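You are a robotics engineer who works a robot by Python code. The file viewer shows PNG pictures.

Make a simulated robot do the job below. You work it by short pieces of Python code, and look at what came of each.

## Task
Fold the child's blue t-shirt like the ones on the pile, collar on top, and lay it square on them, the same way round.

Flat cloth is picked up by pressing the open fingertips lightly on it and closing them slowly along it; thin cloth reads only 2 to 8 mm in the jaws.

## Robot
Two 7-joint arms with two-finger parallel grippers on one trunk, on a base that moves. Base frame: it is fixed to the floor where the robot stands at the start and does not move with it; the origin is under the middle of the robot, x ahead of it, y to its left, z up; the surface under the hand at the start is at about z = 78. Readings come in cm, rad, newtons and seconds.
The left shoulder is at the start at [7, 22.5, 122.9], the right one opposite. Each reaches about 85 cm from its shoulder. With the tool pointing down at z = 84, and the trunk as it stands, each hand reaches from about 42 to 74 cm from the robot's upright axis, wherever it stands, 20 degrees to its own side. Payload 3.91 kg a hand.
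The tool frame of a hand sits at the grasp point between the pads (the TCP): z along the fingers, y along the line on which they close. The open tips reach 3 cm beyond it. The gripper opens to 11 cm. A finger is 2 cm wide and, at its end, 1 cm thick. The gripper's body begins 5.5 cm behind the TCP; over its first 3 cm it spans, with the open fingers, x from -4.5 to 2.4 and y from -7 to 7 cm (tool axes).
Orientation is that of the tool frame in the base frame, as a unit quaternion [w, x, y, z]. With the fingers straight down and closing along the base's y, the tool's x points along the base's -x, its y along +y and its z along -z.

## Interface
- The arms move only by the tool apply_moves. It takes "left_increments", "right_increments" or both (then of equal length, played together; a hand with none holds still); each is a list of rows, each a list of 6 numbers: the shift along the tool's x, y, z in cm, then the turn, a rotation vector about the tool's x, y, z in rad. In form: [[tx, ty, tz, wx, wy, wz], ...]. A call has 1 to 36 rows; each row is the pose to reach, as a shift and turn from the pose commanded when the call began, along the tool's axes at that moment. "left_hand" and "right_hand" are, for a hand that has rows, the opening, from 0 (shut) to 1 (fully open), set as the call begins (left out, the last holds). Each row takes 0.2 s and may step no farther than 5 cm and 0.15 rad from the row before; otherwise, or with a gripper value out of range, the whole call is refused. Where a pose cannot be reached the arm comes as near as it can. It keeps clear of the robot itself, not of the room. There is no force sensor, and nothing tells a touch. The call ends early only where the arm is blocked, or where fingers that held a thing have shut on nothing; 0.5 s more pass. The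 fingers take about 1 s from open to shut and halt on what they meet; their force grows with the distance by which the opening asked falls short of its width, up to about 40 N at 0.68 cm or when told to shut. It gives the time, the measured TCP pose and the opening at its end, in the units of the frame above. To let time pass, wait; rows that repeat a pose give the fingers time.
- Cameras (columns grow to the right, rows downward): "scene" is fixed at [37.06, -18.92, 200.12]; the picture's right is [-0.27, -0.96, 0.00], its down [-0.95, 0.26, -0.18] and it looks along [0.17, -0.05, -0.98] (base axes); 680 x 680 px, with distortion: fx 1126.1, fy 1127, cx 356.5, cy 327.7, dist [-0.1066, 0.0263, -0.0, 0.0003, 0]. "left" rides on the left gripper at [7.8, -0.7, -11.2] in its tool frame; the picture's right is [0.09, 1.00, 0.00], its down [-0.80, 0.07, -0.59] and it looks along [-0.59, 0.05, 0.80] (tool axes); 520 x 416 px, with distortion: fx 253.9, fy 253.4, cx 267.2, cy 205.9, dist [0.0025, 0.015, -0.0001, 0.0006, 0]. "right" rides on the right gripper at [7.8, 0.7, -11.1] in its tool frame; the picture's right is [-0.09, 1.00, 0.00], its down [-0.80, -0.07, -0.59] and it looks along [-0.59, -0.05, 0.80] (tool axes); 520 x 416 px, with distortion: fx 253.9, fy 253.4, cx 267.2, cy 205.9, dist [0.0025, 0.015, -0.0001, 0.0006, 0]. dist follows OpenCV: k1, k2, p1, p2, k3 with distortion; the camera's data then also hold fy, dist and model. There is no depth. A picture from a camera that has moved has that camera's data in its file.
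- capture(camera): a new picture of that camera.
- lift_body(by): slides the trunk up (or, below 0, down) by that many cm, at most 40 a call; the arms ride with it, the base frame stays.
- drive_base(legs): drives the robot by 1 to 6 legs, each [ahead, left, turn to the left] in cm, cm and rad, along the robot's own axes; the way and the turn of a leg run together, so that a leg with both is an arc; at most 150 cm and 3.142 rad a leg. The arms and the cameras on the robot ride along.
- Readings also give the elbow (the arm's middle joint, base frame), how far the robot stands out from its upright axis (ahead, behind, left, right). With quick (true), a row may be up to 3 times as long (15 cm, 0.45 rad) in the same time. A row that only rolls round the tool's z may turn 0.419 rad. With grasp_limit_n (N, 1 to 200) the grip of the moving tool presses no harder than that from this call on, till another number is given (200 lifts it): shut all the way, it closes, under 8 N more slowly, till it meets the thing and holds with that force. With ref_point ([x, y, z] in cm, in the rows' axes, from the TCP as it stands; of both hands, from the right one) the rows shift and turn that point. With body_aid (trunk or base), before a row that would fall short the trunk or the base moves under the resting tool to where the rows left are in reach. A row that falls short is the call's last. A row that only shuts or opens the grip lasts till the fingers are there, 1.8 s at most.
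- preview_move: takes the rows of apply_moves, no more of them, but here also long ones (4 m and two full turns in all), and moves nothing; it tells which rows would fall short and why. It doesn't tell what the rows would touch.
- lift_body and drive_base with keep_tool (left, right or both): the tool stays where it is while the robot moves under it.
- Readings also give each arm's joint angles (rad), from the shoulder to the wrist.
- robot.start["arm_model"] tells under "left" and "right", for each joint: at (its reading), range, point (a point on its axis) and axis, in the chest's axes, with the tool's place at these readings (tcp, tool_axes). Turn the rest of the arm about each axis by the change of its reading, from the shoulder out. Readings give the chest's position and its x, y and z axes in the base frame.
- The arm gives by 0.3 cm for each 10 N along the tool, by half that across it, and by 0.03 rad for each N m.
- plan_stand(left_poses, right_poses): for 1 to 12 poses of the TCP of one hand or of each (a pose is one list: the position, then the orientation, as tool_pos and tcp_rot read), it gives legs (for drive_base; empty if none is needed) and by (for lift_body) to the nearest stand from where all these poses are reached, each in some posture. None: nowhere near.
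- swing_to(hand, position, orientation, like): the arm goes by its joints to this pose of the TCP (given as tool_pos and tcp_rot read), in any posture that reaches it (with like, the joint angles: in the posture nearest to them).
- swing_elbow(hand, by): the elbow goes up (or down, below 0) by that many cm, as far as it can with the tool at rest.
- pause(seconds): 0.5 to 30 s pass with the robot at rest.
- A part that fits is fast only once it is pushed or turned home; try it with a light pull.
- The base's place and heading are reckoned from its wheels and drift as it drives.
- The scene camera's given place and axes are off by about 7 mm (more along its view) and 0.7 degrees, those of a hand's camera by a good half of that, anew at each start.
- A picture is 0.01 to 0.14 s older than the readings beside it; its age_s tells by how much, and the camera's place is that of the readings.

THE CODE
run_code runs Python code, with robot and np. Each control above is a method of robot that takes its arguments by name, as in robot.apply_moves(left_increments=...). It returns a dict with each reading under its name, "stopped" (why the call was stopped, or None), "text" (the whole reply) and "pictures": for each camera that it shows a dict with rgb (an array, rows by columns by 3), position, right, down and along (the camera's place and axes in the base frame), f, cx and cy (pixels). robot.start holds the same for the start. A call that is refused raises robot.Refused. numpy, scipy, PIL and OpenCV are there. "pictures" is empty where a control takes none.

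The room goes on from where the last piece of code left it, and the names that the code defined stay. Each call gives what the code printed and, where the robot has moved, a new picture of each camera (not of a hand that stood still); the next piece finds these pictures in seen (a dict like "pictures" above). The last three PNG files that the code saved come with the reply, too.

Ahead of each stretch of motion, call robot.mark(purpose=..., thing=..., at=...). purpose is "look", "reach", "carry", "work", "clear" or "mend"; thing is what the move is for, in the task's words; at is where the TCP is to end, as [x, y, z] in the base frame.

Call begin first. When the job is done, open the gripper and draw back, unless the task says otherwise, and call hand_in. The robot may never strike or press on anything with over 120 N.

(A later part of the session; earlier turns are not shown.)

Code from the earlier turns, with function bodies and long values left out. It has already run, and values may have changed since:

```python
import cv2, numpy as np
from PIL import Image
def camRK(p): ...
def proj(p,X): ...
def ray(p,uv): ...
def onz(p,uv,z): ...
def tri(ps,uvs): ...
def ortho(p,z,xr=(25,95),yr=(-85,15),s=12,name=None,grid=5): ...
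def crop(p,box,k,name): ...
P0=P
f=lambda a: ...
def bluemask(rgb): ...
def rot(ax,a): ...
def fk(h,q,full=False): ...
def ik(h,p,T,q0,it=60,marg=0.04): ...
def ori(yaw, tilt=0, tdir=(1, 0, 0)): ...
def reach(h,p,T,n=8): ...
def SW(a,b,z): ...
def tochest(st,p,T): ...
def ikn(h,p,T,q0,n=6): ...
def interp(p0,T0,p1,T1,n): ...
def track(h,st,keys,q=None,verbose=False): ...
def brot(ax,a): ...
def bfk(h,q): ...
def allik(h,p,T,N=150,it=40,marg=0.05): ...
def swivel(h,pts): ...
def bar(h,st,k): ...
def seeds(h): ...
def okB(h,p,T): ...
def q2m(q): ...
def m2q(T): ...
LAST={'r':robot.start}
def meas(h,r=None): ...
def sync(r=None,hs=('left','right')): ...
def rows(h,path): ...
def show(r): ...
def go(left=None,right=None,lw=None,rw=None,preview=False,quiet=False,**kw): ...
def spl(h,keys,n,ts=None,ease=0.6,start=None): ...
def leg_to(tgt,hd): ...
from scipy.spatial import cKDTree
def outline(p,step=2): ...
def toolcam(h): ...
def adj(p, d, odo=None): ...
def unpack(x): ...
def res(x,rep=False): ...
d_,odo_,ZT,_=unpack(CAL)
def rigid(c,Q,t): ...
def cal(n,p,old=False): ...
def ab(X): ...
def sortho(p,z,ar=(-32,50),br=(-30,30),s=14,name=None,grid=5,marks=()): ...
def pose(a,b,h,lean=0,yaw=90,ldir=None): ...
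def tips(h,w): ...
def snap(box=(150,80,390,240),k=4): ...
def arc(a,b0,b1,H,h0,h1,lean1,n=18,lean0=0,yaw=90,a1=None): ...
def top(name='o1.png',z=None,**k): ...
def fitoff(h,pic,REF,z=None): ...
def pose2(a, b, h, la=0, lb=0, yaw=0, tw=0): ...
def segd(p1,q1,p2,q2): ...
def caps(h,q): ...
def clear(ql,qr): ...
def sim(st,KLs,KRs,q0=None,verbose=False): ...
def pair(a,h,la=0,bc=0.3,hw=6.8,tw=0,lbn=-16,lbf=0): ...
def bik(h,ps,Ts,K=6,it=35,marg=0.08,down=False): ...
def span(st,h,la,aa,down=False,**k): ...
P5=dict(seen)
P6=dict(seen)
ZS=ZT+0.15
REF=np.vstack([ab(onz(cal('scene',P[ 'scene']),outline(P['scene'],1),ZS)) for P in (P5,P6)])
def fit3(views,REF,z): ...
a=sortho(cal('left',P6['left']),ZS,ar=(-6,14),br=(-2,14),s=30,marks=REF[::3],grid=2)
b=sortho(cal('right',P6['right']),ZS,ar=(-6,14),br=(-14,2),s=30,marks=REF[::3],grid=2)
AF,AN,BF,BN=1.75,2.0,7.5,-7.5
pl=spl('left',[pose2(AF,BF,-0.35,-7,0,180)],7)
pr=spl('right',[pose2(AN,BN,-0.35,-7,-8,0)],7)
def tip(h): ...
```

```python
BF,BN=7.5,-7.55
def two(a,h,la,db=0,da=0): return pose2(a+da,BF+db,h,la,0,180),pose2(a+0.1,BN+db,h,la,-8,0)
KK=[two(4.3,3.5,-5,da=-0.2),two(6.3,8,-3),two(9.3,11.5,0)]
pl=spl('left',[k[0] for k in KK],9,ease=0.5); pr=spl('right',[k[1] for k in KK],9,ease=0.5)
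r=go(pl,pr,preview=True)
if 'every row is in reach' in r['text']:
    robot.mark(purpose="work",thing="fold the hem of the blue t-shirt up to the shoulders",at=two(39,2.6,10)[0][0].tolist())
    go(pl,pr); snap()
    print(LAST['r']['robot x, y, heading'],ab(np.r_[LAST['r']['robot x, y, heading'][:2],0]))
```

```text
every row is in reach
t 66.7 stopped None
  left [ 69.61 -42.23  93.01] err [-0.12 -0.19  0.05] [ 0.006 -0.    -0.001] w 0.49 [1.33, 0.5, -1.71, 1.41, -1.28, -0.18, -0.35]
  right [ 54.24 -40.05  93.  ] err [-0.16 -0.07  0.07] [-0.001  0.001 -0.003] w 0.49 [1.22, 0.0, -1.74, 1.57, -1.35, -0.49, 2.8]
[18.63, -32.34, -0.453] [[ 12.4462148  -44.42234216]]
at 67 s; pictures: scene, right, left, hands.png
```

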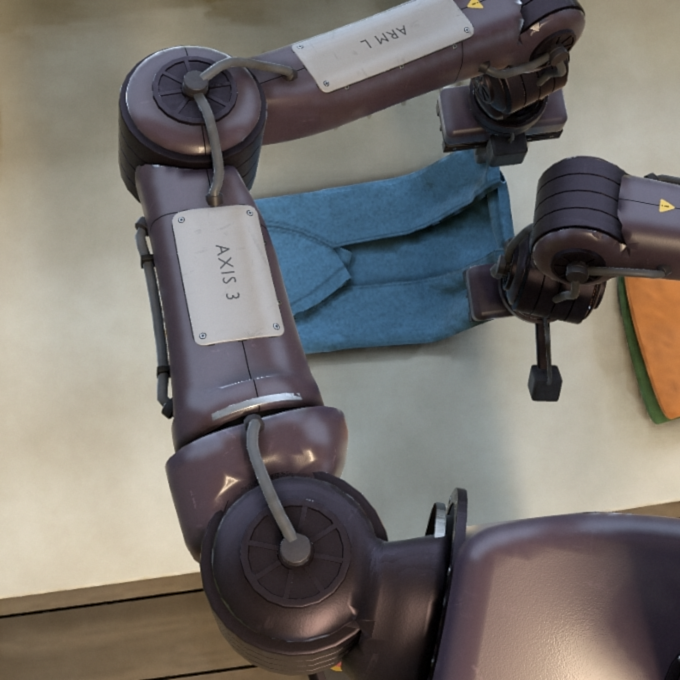

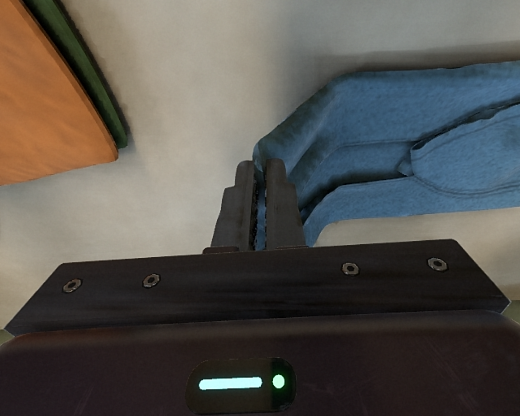

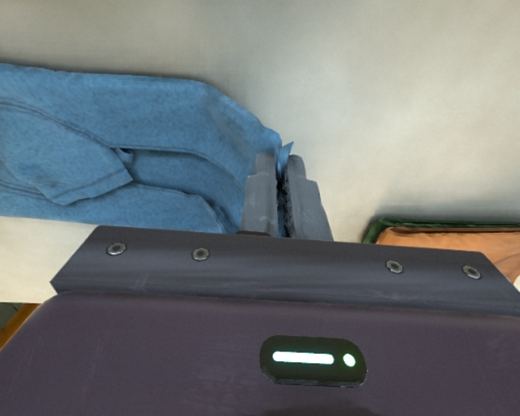

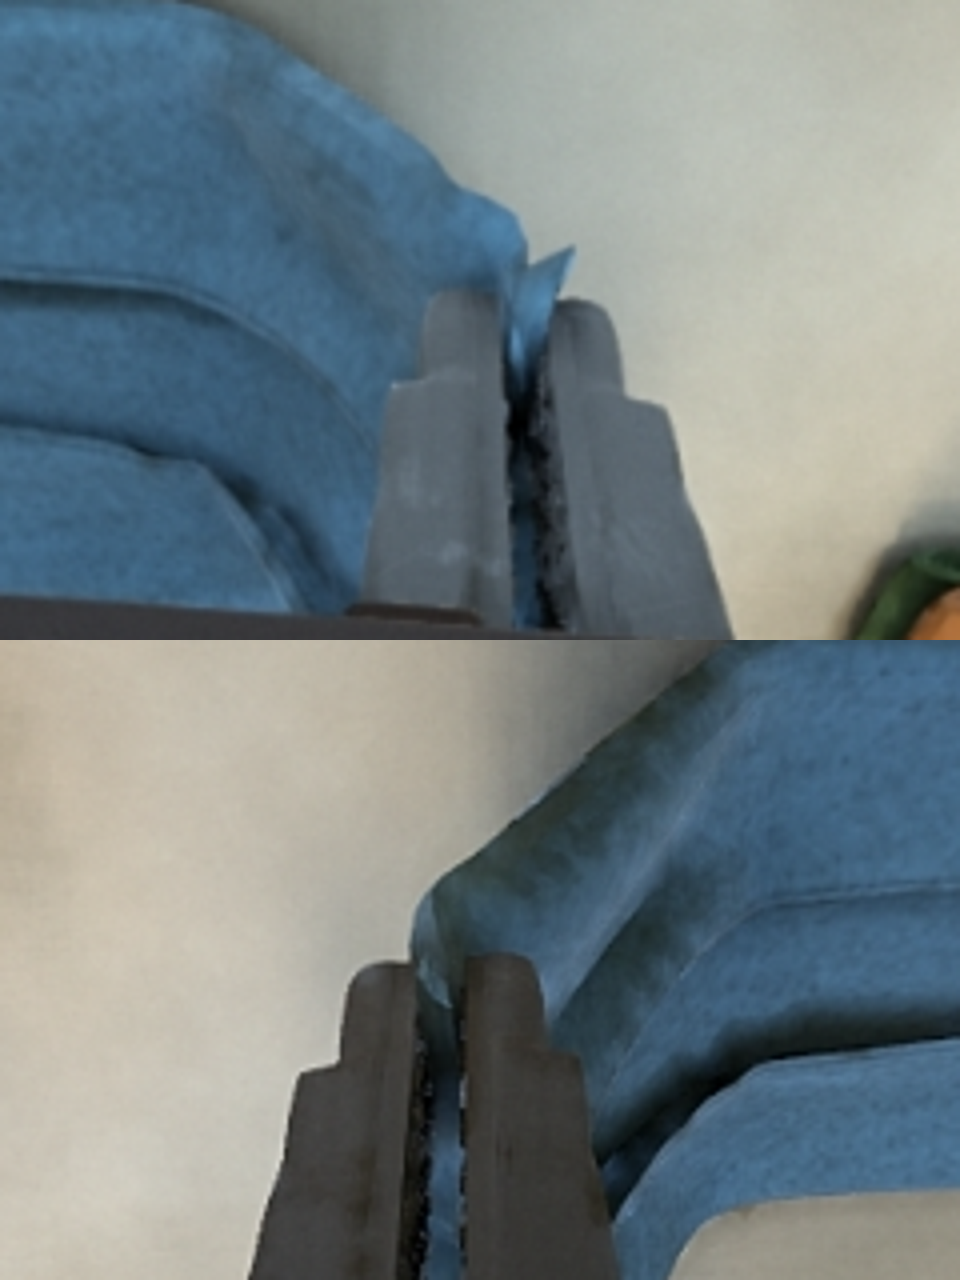

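```python
P7=dict(seen)
hd=LAST['r']['robot x, y, heading'][2]
lg=leg_to(SW(38.7,-44.45,0),hd); print(lg)
r=robot.drive_base(legs=[lg]); sync(r); print(r['text']); print(tip('left'),tip('right')); snap(); top()
```

```text
[-8.43085638846926, 24.863279408153193, 0.0]
clock: 69.2
left_tool_pos: [73.5, -15.28, 93.09]
left_tcp_rot: [0.0, 0.998, -0.062, 0.0]
left_grip_width: 0.49
left_joint angles: [1.326, 0.506, -1.71, 1.415, -1.279, -0.175, -0.347]
left_elbow: [67.6, 11.5, 128.1]
right_tool_pos: [58.1, -13.21, 93.0]
right_tcp_rot: [0.069, 0.064, 0.996, -0.005]
right_grip_width: 0.49
right_joint angles: [1.215, 0.002, -1.74, 1.574, -1.353, -0.494, 2.803]
right_elbow: [44.8, -39.6, 124.2]
trunk travel left (down, up): [-84.5, 9.5]
robot x, y, heading: [22.16, -6.01, -0.451]
stands out: [60.0, 26.0, 43.0, 28.0]
chest position: [22.89, -5.81, 134.94]
chest axes: [[0.9006, -0.4346, -0.0042], [0.4346, 0.9006, -0.002], [0.0047, 0.0, 1.0]]
[36.32549592  7.84179883 11.62966549] [36.42234568 -7.28248408 11.56835573]
at 69 s; pictures: scene, right, left, hands.png, o1.png
```

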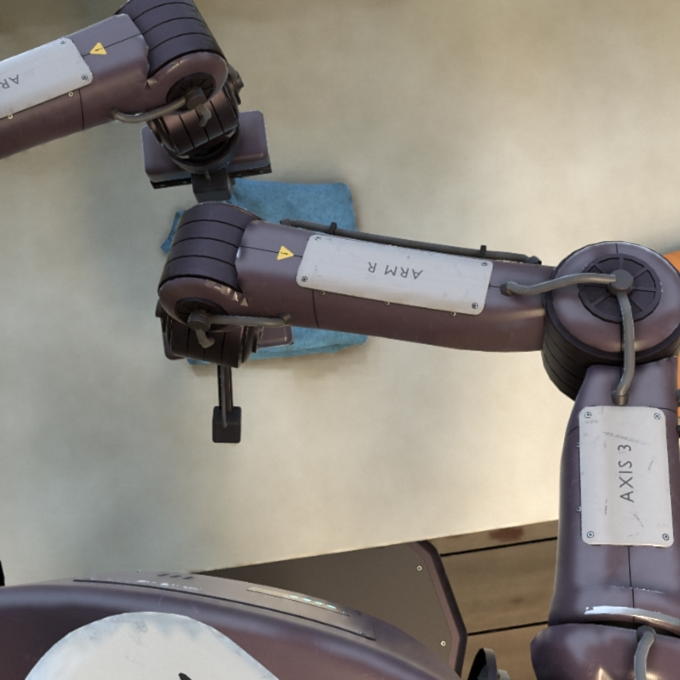

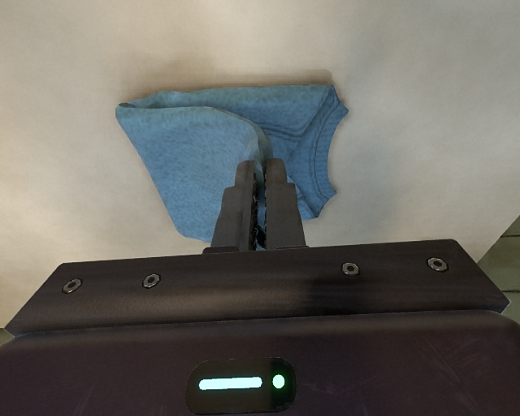

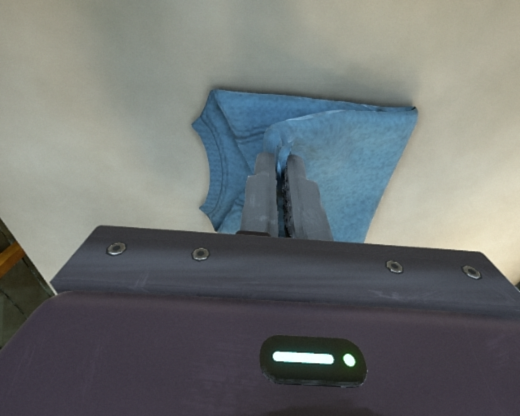

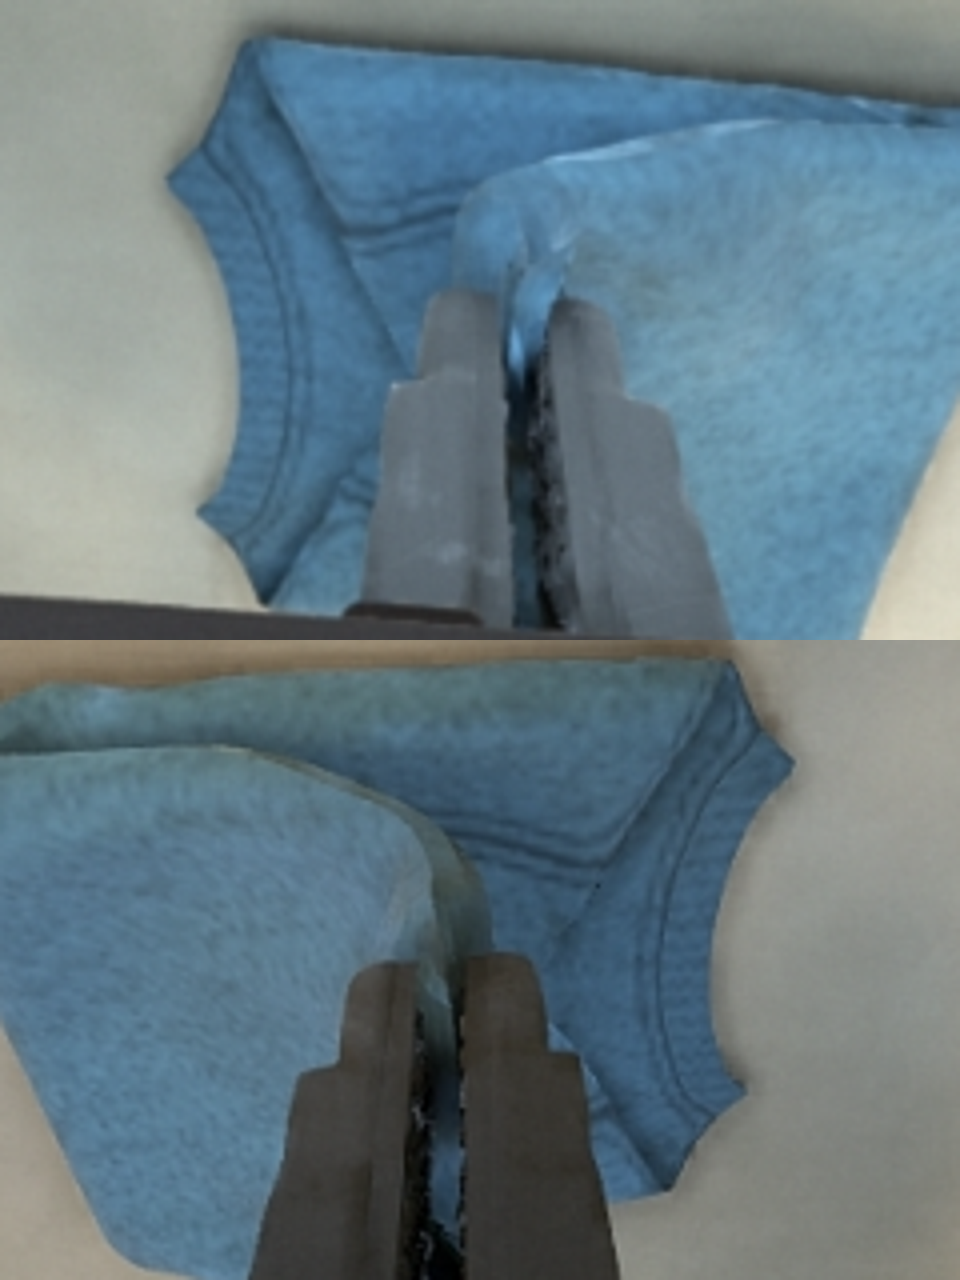

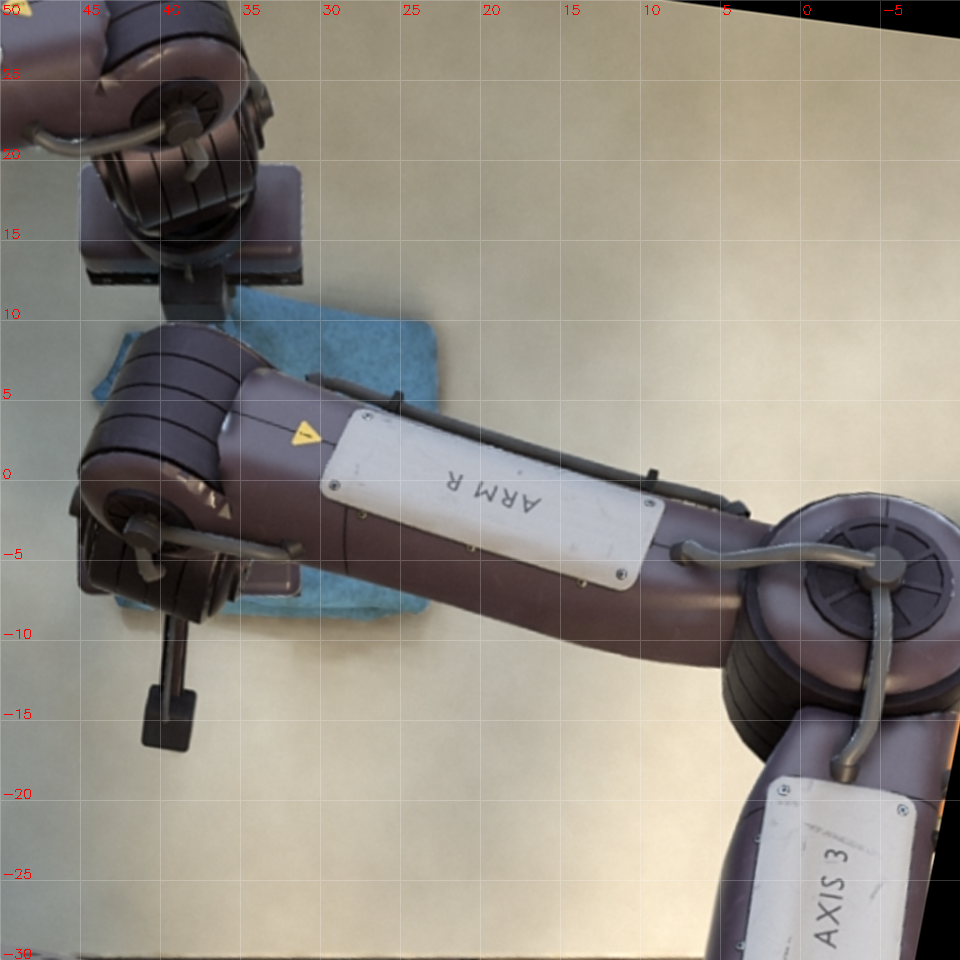

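```python
P8=dict(seen)
REFc=ab(onz(cal('scene',P6['scene']),outline(P6['scene'],1),ZT))
a=sortho(cal('left',P8['left']),ZT,ar=(18,48),br=(-12,12),s=24,marks=REFc[::3],grid=2)
b=sortho(cal('right',P8['right']),ZT,ar=(18,48),br=(-12,12),s=24,marks=REFc[::3],grid=2)
Image.fromarray(np.vstack([a,b])).save('o1.png')
for nm,l,r_ in (('far tip',(191.5,124.5),(336.5,193)),('near tip',(199,208),(348.5,110.5)),('far sh',(212,89.5),(317.5,218)),('near sh',(216,231),(333,84.5))):
    X,e=tri([cal('left',P8['left']),cal('right',P8['right'])],[l,r_]); print(nm,ab(X).round(2),(X[2]-ZT).round(2),np.round(e,2))
```

```text
far tip [[44.54  5.58]] -0.33 [0.24 0.24]
near tip [[44.53 -5.26]] -0.38 [0.28 0.28]
far sh [[42.2   9.31]] 0.39 [0.24 0.24]
near sh [[42.42 -8.2 ]] 0.55 [0.4 0.4]
at 69 s; pictures: o1.png
```

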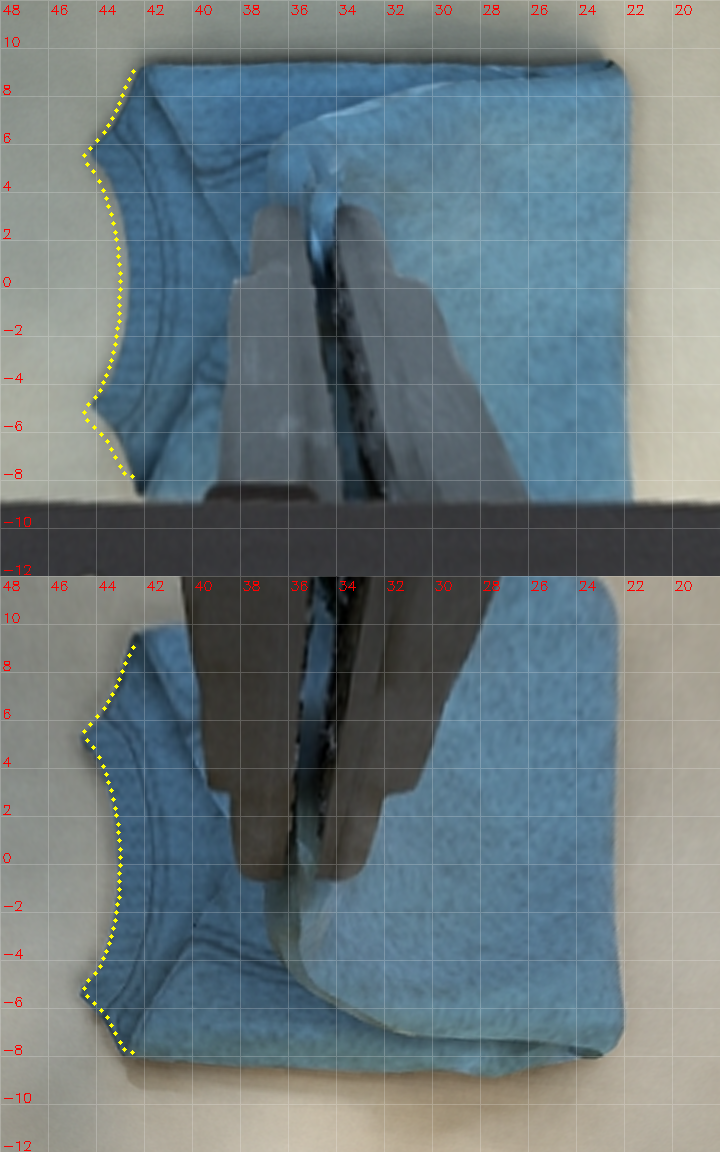

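```python
BF,BN=8.0,-7.05
KK=[two(38.3,7,4),two(39.1,2.3,8)]
pl=spl('left',[k[0] for k in KK],9,ease=0.6); pr=spl('right',[k[1] for k in KK],9,ease=0.6)
r=go(pl,pr,preview=True)
def hands(z,name='o1.png',ar=(18,48),br=(-12,12),s=24,marks=()):
    pp={h:cal(h,robot.capture(camera=h)['pictures'][h]) for h in('left','right')}
    Image.fromarray(np.vstack([sortho(pp[h],z,ar=ar,br=br,s=s,grid=2,marks=marks) for h in pp])).save(name); return pp
if 'every row is in reach' in r['text']:
    robot.mark(purpose="work",thing="fold the hem of the blue t-shirt up to the shoulders",at=pl[-1][0].tolist())
    go(pl,pr); snap(); hands(ZT+0.7)
```

```text
every row is in reach
t 72.2 stopped None
  left [ 73.99 -12.26  83.75] err [-0.07 -0.13  0.02] [-0.003 -0.003  0.001] w 0.49 [1.14, 0.61, -1.75, 1.34, -0.94, -0.18, -0.58]
  right [ 58.66 -10.28  83.72] err [-0.07 -0.2   0.02] [ 0.004  0.002 -0.001] w 0.49 [1.05, -0.26, -1.91, 1.14, -1.24, -0.56, 2.67]
at 72 s; pictures: scene, right, left, hands.png, o1.png
```

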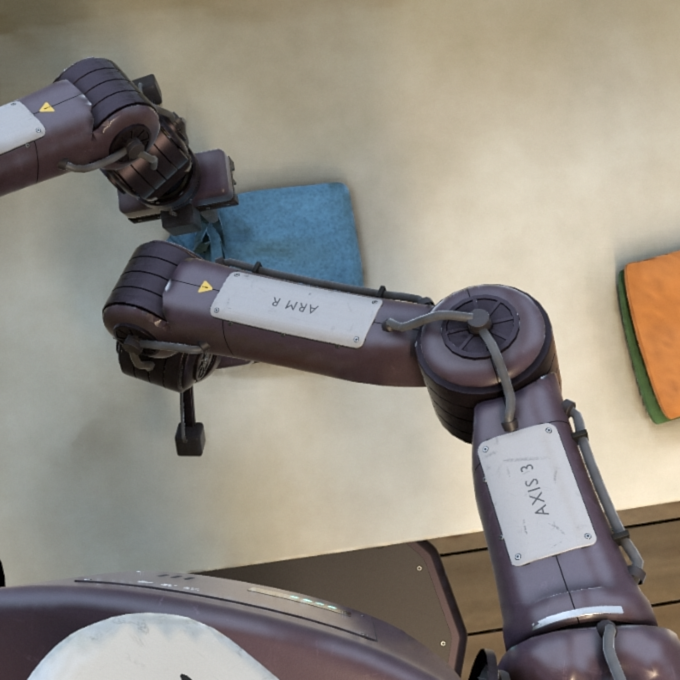

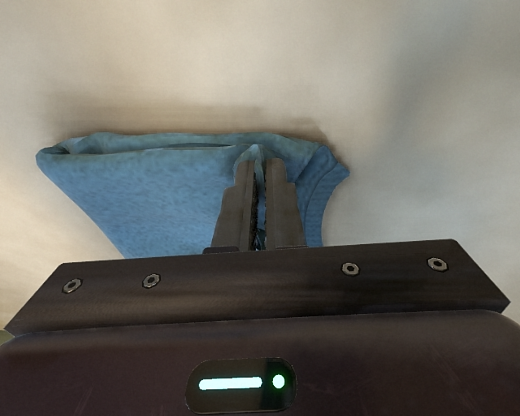

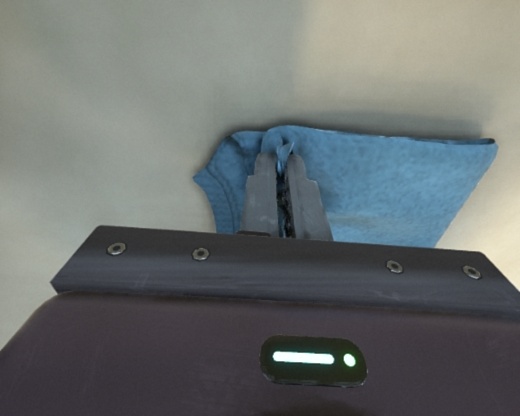

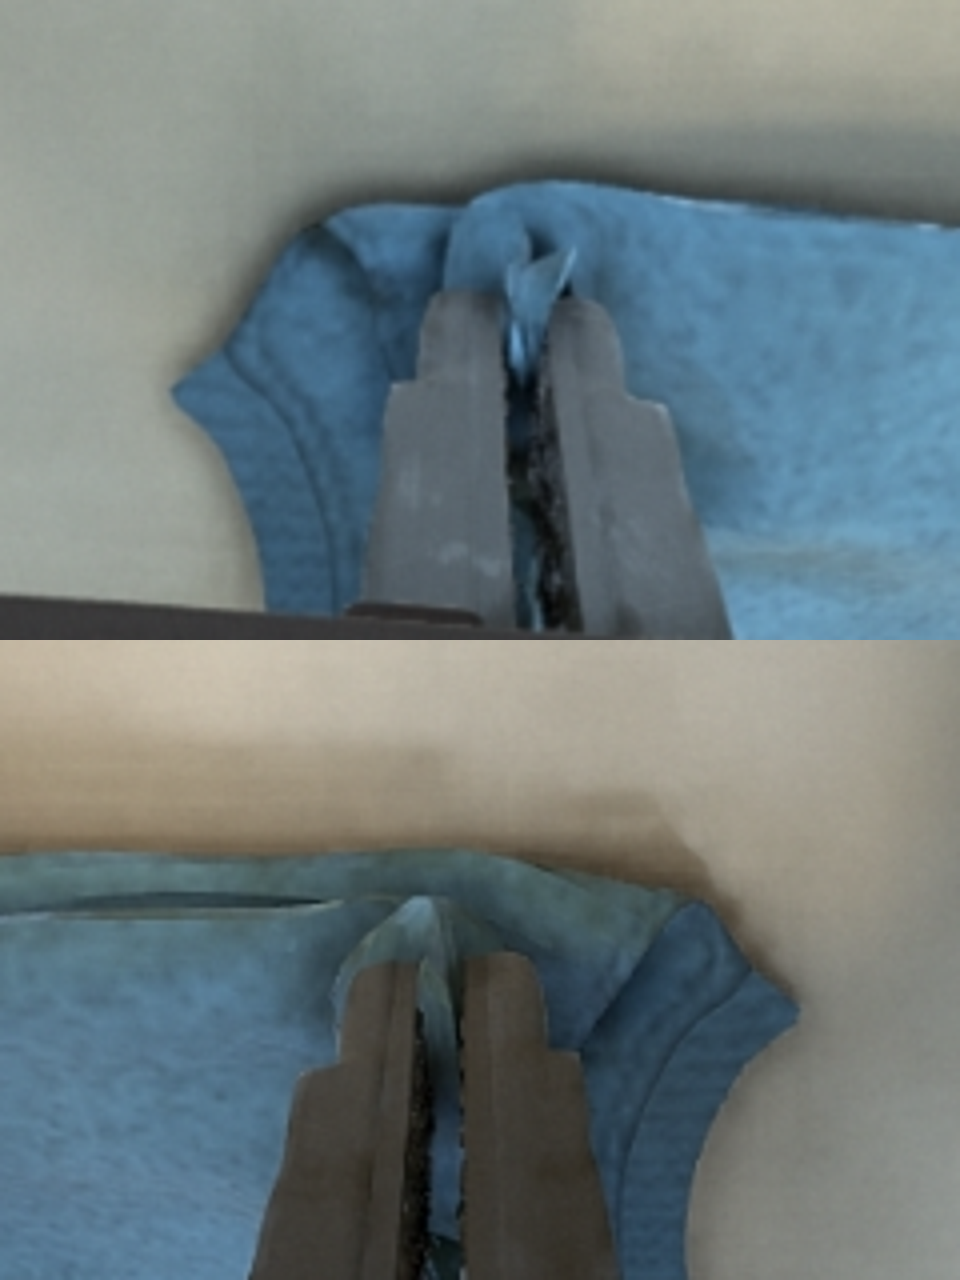

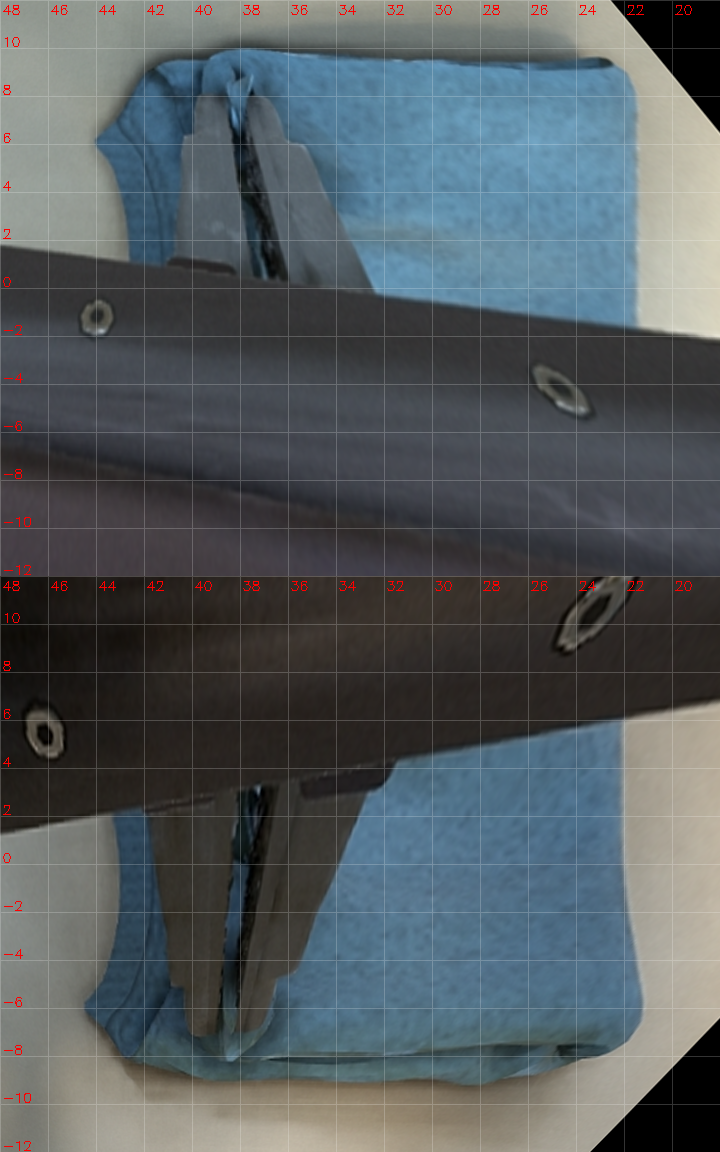

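```python
k=two(40.7,2.5,2)
pl=spl('left',[k[0]],5,ease=0.3); pr=spl('right',[k[1]],5,ease=0.3)
r=go(pl,pr,preview=True)
if 'every row is in reach' in r['text']:
    robot.mark(purpose="clear",thing="hem of the blue t-shirt",at=pl[-1][0].tolist())
    go(pl,pr,lw=5.4,rw=5.4); snap(); hands(ZT+0.7)
```

```text
every row is in reach
t 73.7 stopped None
  left [ 74.21 -11.05  83.99] err [-0.01 -0.19  0.03] [-0.001 -0.     0.001] w 5.4 [1.16, 0.57, -1.77, 1.3, -1.04, -0.2, -0.54]
  right [58.78 -9.01 83.94] err [-0.11 -0.21  0.01] [0.002 0.001 0.002] w 5.4 [1.03, -0.19, -1.85, 1.2, -1.17, -0.58, 2.61]
at 74 s; pictures: scene, right, left, hands.png, o1.png
```

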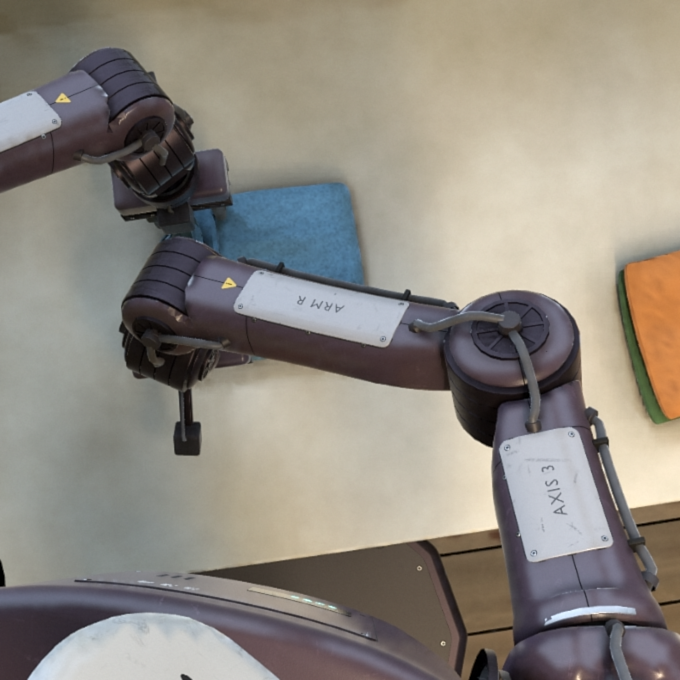

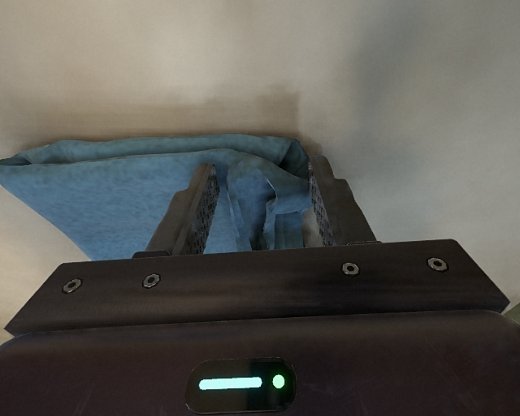

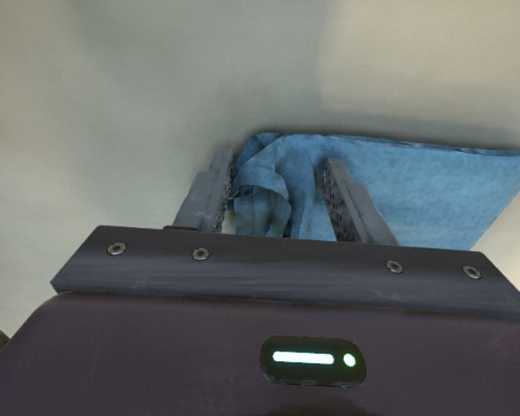

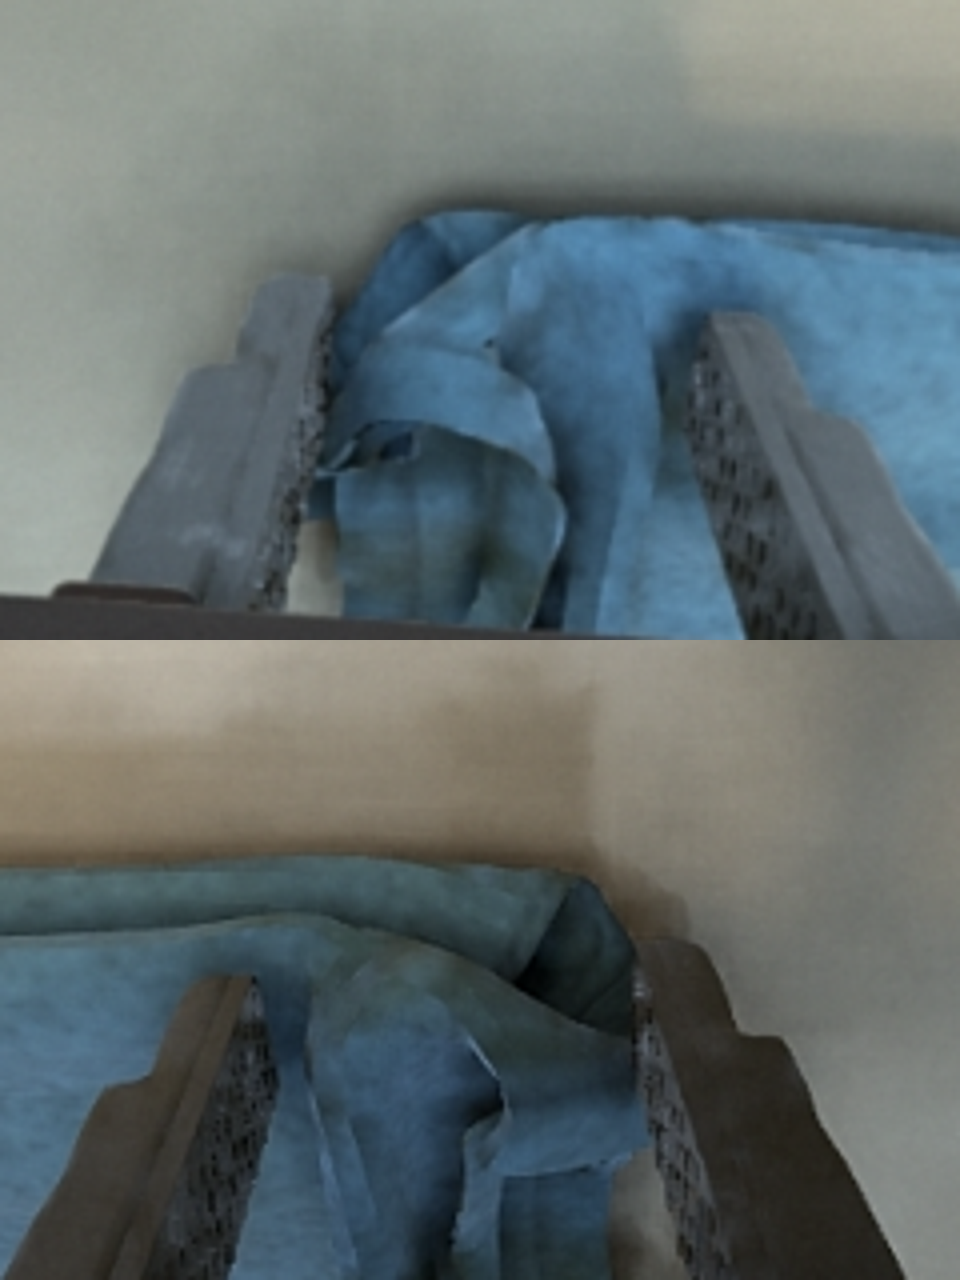

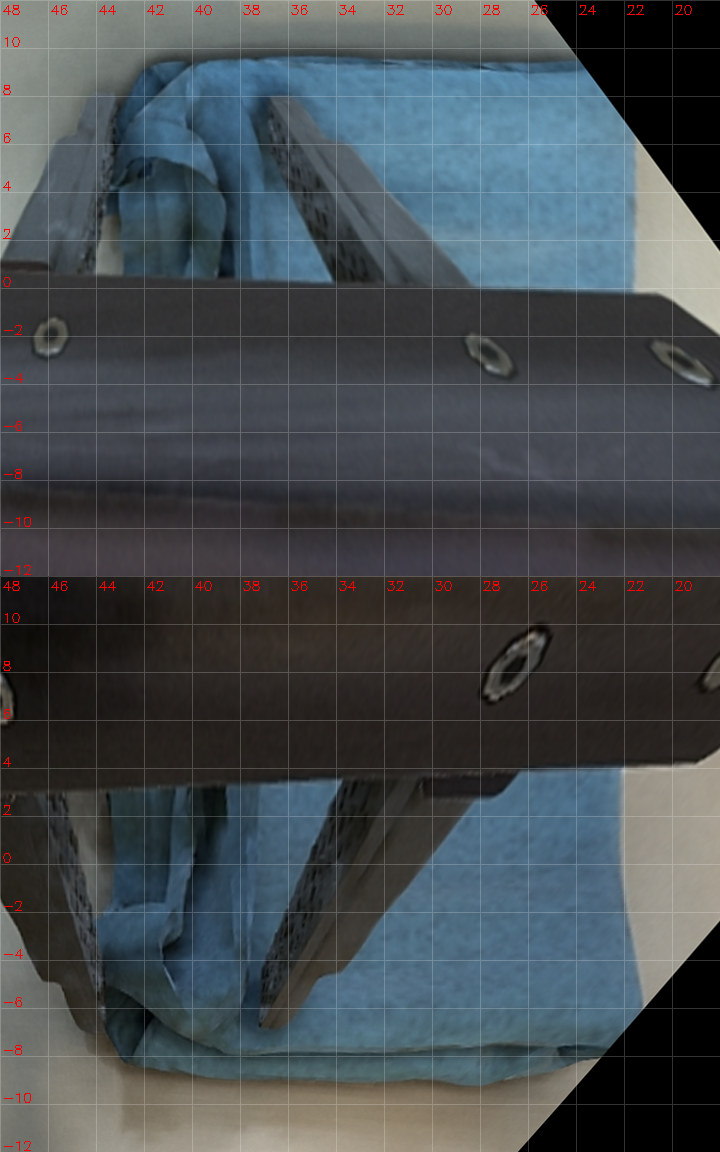

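```python
P9={c:robot.capture(camera=c)['pictures'][c] for c in('left','right','scene')}
def enh(c,box,k,name,n=6):
    im=np.mean([robot.capture(camera=c)['pictures'][c]['rgb'].astype(float) for _ in range(n)],0)[box[1]:box[3],box[0]:box[2]]
    lo,hi=np.percentile(im,1),np.percentile(im,99); im=np.clip((im-lo)/(hi-lo),0,1)**0.8*255
    im=cv2.resize(im.astype(np.uint8),None,fx=k,fy=k,interpolation=cv2.INTER_CUBIC); Image.fromarray(im).save(name)
enh('left',(210,120,360,250),7,'c1.png'); enh('right',(190,125,340,255),7,'c2.png'); enh('scene',(150,175,270,265),8,'c3.png')
```

```text
at 74 s; pictures: c1.png, c2.png, c3.png
```

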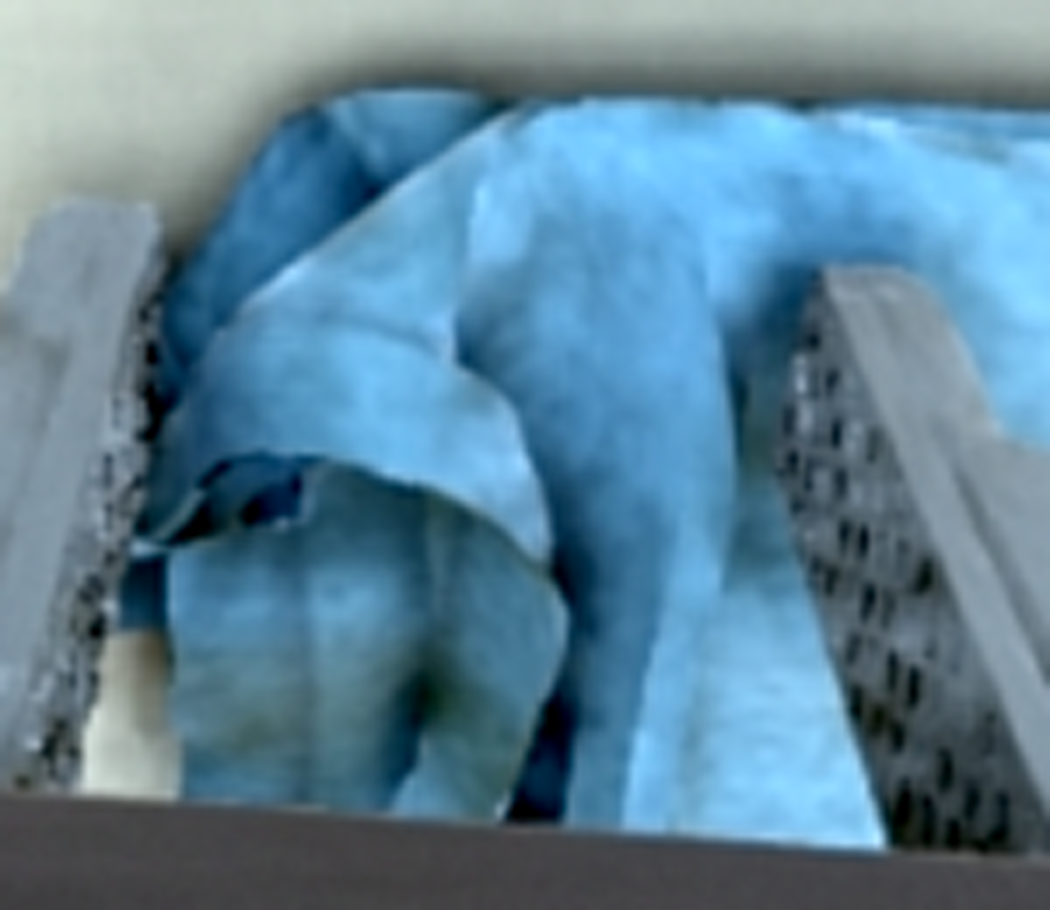

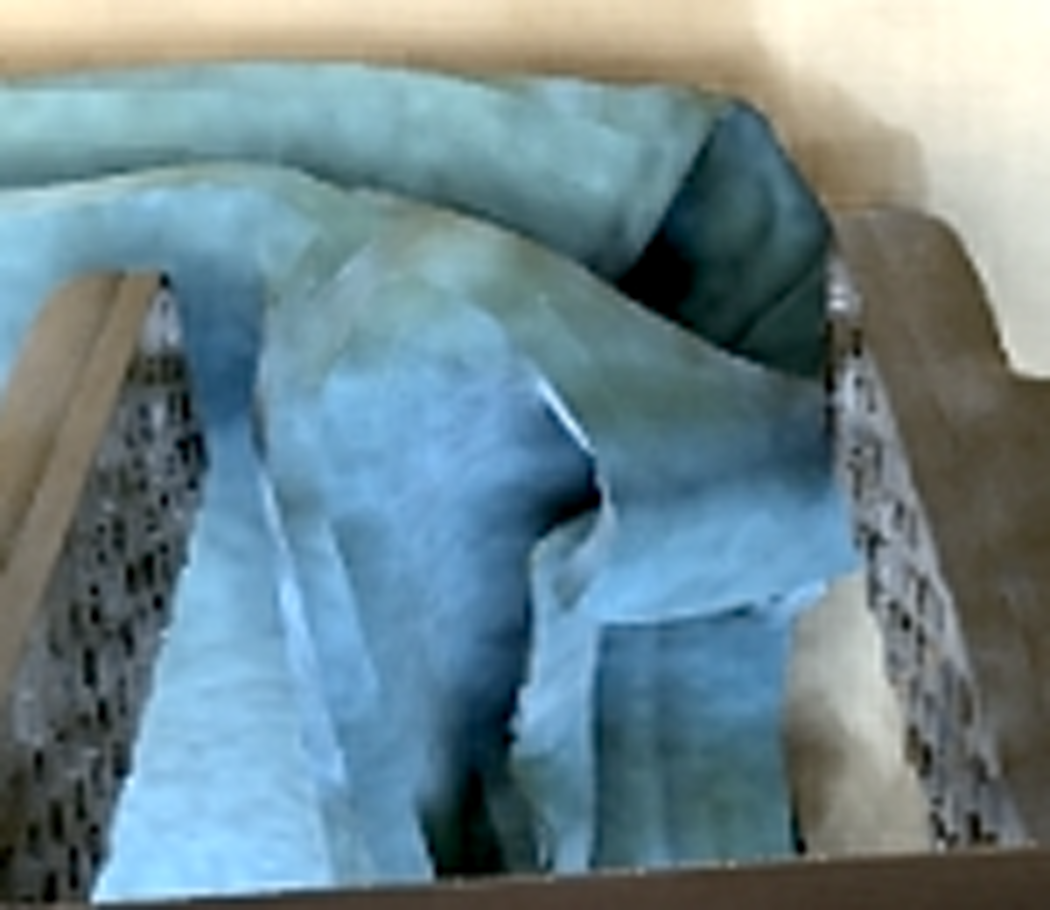

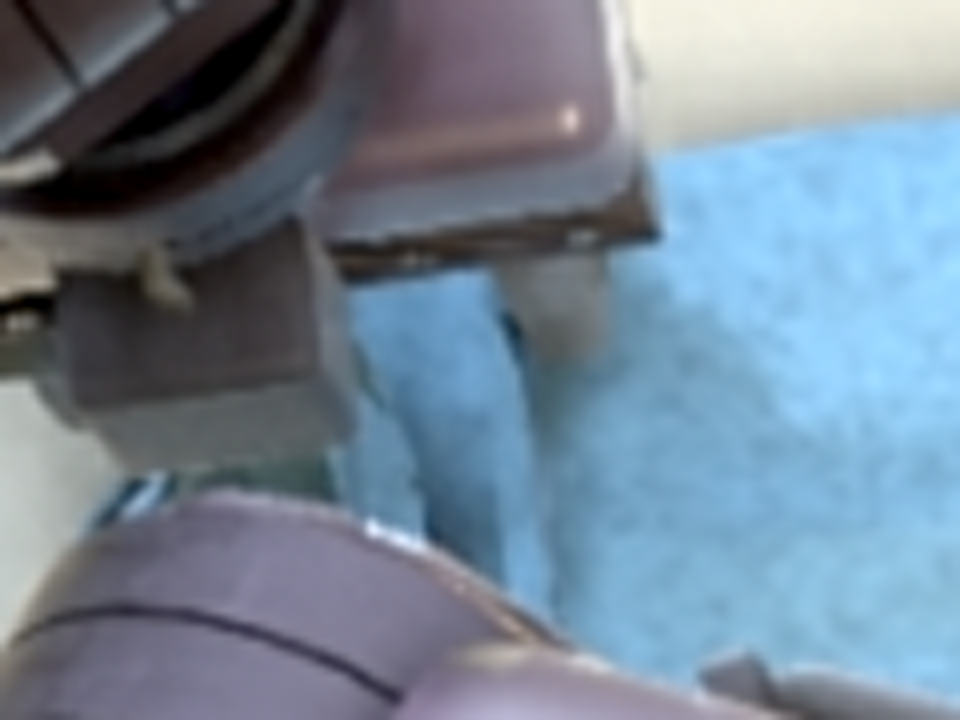

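```python
cl,cr,cs_=cal('left',P9['left']),cal('right',P9['right']),cal('scene',P9['scene'])
zl=lambda u,v:(210+u/7-.5,120+v/7-.5); zr=lambda u,v:(190+u/7-.5,125+v/7-.5); zs=lambda u,v:(150+u/8-.5,175+v/8-.5)
def along(c,uv,hs=(1,2,3,4,5)): return [tuple(np.r_[ab(onz(c,uv,ZT+h))[0],h].round(1).tolist()) for h in hs]
for nm,uv in (('rim corner',(555,575)),('rim flap mid',(300,455)),('flap end',(140,545)),('rim low',(505,810)),('ridge',(730,480)),('side',(240,310))): print('L',nm,along(cl,zl(*uv)))
for nm,uv in (('rim corner',(590,620)),('flap end',(860,570)),('rim low',(590,850)),('rim2',(515,750)),('ridge',(290,600))): print('R',nm,along(cr,zr(*uv)))
for nm,uv in (('rim',(410,440)),('rim',(425,520)),('ridge',(520,360)),('ridge',(550,560)),('edge2',(335,460))): print('S',nm,along(cs_,zs(*uv)))
print(tip('left'),tip('right'))
```

```text
L rim corner [(38.9, 4.4, 1.0), (39.1, 5.1, 2.0), (39.3, 5.8, 3.0), (39.5, 6.5, 4.0), (39.8, 7.2, 5.0)]
L rim flap mid [(41.7, 5.7, 1.0), (41.8, 6.3, 2.0), (41.8, 6.9, 3.0), (41.8, 7.5, 4.0), (41.8, 8.1, 5.0)]
L flap end [(43.3, 4.4, 1.0), (43.3, 5.1, 2.0), (43.2, 5.8, 3.0), (43.1, 6.5, 4.0), (43.0, 7.2, 5.0)]
L rim low [(39.0, 0.9, 1.0), (39.2, 1.8, 2.0), (39.4, 2.8, 3.0), (39.6, 3.7, 4.0), (39.8, 4.6, 5.0)]
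L ridge [(37.3, 5.7, 1.0), (37.6, 6.3, 2.0), (37.9, 6.9, 3.0), (38.2, 7.5, 4.0), (38.5, 8.2, 5.0)]
L side [(42.4, 7.3, 1.0), (42.4, 7.8, 2.0), (42.4, 8.3, 3.0), (42.3, 8.8, 4.0), (42.3, 9.3, 5.0)]
R rim corner [(41.0, -2.0, 1.0), (41.1, -3.0, 2.0), (41.2, -4.1, 3.0), (41.2, -5.1, 4.0), (41.3, -6.1, 5.0)]
R flap end [(44.0, -2.6, 1.0), (43.9, -3.6, 2.0), (43.7, -4.6, 3.0), (43.6, -5.6, 4.0), (43.4, -6.5, 5.0)]
R rim low [(40.8, 2.3, 1.0), (40.8, 1.0, 2.0), (40.9, -0.4, 3.0), (41.0, -1.7, 4.0), (41.1, -3.0, 5.0)]
R rim2 [(40.0, 0.2, 1.0), (40.1, -1.0, 2.0), (40.3, -2.1, 3.0), (40.4, -3.3, 4.0), (40.5, -4.5, 5.0)]
R ridge [(37.7, -2.5, 1.0), (38.0, -3.5, 2.0), (38.3, -4.5, 3.0), (38.6, -5.5, 4.0), (38.9, -6.5, 5.0)]
S rim [(39.5, 6.5, 1.0), (39.4, 6.2, 2.0), (39.3, 5.9, 3.0), (39.3, 5.6, 4.0), (39.2, 5.4, 5.0)]
S rim [(39.5, 5.4, 1.0), (39.4, 5.1, 2.0), (39.3, 4.8, 3.0), (39.2, 4.5, 4.0), (39.1, 4.3, 5.0)]
S ridge [(37.9, 7.4, 1.0), (37.8, 7.1, 2.0), (37.8, 6.8, 3.0), (37.7, 6.5, 4.0), (37.6, 6.2, 5.0)]
S ridge [(37.8, 4.6, 1.0), (37.8, 4.3, 2.0), (37.7, 4.0, 3.0), (37.6, 3.7, 4.0), (37.5, 3.5, 5.0)]
S edge2 [(40.6, 6.4, 1.0), (40.5, 6.1, 2.0), (40.4, 5.8, 3.0), (40.3, 5.5, 4.0), (40.2, 5.2, 5.0)]
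[40.50325007  8.01067648  2.53161491] [40.58000457 -7.14017806  2.51003114]
at 74 s; pictures: none, as the robot has not moved
```

```python
def avgpic(c,n=6):
    ps=[robot.capture(camera=c)['pictures'][c] for _ in range(n)]; p=dict(ps[0]); p['rgb']=np.mean([q['rgb'].astype(np.float32) for q in ps],0); return cal(c,p)
def sweep(c1,c2,ar,br,hs,s=8,sh=3):
    out=[]
    for h in hs:
        A=[sortho(c,ZT+h,ar=ar,br=br,s=s,grid=0).astype(np.float32).mean(2) for c in(c1,c2)]
        A=[cv2.GaussianBlur(a,(0,0),0.9)-cv2.GaussianBlur(a,(0,0),4) for a in A]
        m=cv2.matchTemplate(A[0],A[1][:,sh:-sh].copy(),cv2.TM_CCOEFF_NORMED); out.append(m.max())
    return np.array(out)
AL,AR_,AS=avgpic('left'),avgpic('right'),avgpic('scene')
hs=np.arange(0,3.6,0.15)
for ar,br in (((25,30),(4,8.5)),((30,34),(5.5,8.7)),((24,29),(1,5))):
    o=sweep(AL,AS,ar,br,hs); print(ar,br,hs[o.argmax()].round(2),o.max().round(2),o.round(1).tolist())
```

```text
(25, 30) (4, 8.5) 2.4 0.7 [0.10000000149011612, 0.10000000149011612, 0.10000000149011612, 0.0, 0.10000000149011612, 0.10000000149011612, 0.10000000149011612, 0.10000000149011612, 0.10000000149011612, 0.10000000149011612, 0.10000000149011612, 0.0, -0.0, 0.10000000149011612, 0.4000000059604645, 0.699999988079071, 0.699999988079071, 0.5, 0.30000001192092896, 0.0, -0.10000000149011612, 0.0, 0.10000000149011612, 0.10000000149011612]
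(30, 34) (5.5, 8.7) 2.4 0.57 [0.20000000298023224, 0.10000000149011612, 0.10000000149011612, 0.10000000149011612, 0.10000000149011612, 0.20000000298023224, 0.30000001192092896, 0.30000001192092896, 0.30000001192092896, 0.20000000298023224, 0.20000000298023224, 0.20000000298023224, 0.20000000298023224, 0.20000000298023224, 0.30000001192092896, 0.4000000059604645, 0.6000000238418579, 0.5, 0.30000001192092896, 0.10000000149011612, -0.10000000149011612, -0.10000000149011612, -0.0, -0.0]
(24, 29) (1, 5) 0.0 0.18 [0.20000000298023224, 0.10000000149011612, 0.10000000149011612, 0.10000000149011612, 0.0, 0.10000000149011612, 0.10000000149011612, 0.10000000149011612, 0.10000000149011612, 0.0, -0.0, -0.0, 0.10000000149011612, 0.10000000149011612, 0.0, -0.0, -0.10000000149011612, -0.10000000149011612, -0.0, 0.10000000149011612, 0.10000000149011612, 0.10000000149011612, 0.10000000149011612, 0.10000000149011612]
at 74 s; pictures: none, as the robot has not moved
```

```python
def two2(a,bf,bn,h,la,lf=0,ln=-8): return pose2(a,bf,h+abs(np.sin(np.radians(lf))),la,lf,180),pose2(a,bn,h+abs(np.sin(np.radians(ln))),la,ln,0)
def both(KK,n,ease=0.4,st=(None,None),ts=None):
    return spl('left',[k[0] for k in KK],n,ease=ease,start=st[0],ts=ts),spl('right',[k[1] for k in KK],n,ease=ease,start=st[1],ts=ts)
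pl,pr=both([two2(40.6,6.6,-5.5,3.7,-7,5,-12),two2(40.6,5.9,-4.7,2.8,-10,8,-14)],6)
a,b=both([two2(46.4,8.2,-7.2,2.4,-10,4,-10),two2(46.6,8.2,-7.2,4.0,-8,2,-9),two2(43,7.9,-7.0,5,-1,0,-8)],14,st=(pl[-1],pr[-1]),ts=[0,0.55,0.72,1]); pl+=a; pr+=b
r=go(pl,pr,preview=True)
if 'every row is in reach' in r['text']:
    robot.mark(purpose="work",thing="smooth the hem of the blue t-shirt",at=pl[-1][0].tolist())
    go(pl,pr,lw=7.5,rw=7.5); snap(box=(130,90,400,250)); hands(ZT+1.2)
```

```text
every row is in reach
t 78.6 stopped None
  left [74.44 -8.92 86.5 ] err [ 0.04 -0.2   0.04] [ 0.001  0.001 -0.003] w 7.49 [1.21, 0.62, -1.76, 1.38, -1.13, -0.23, -0.5]
  right [59.22 -6.96 86.61] err [ 0.02 -0.18  0.04] [-0.     0.004 -0.002] w 7.49 [1.04, -0.19, -1.78, 1.25, -1.21, -0.58, 2.63]
at 79 s; pictures: scene, right, left, hands.png, o1.png
```

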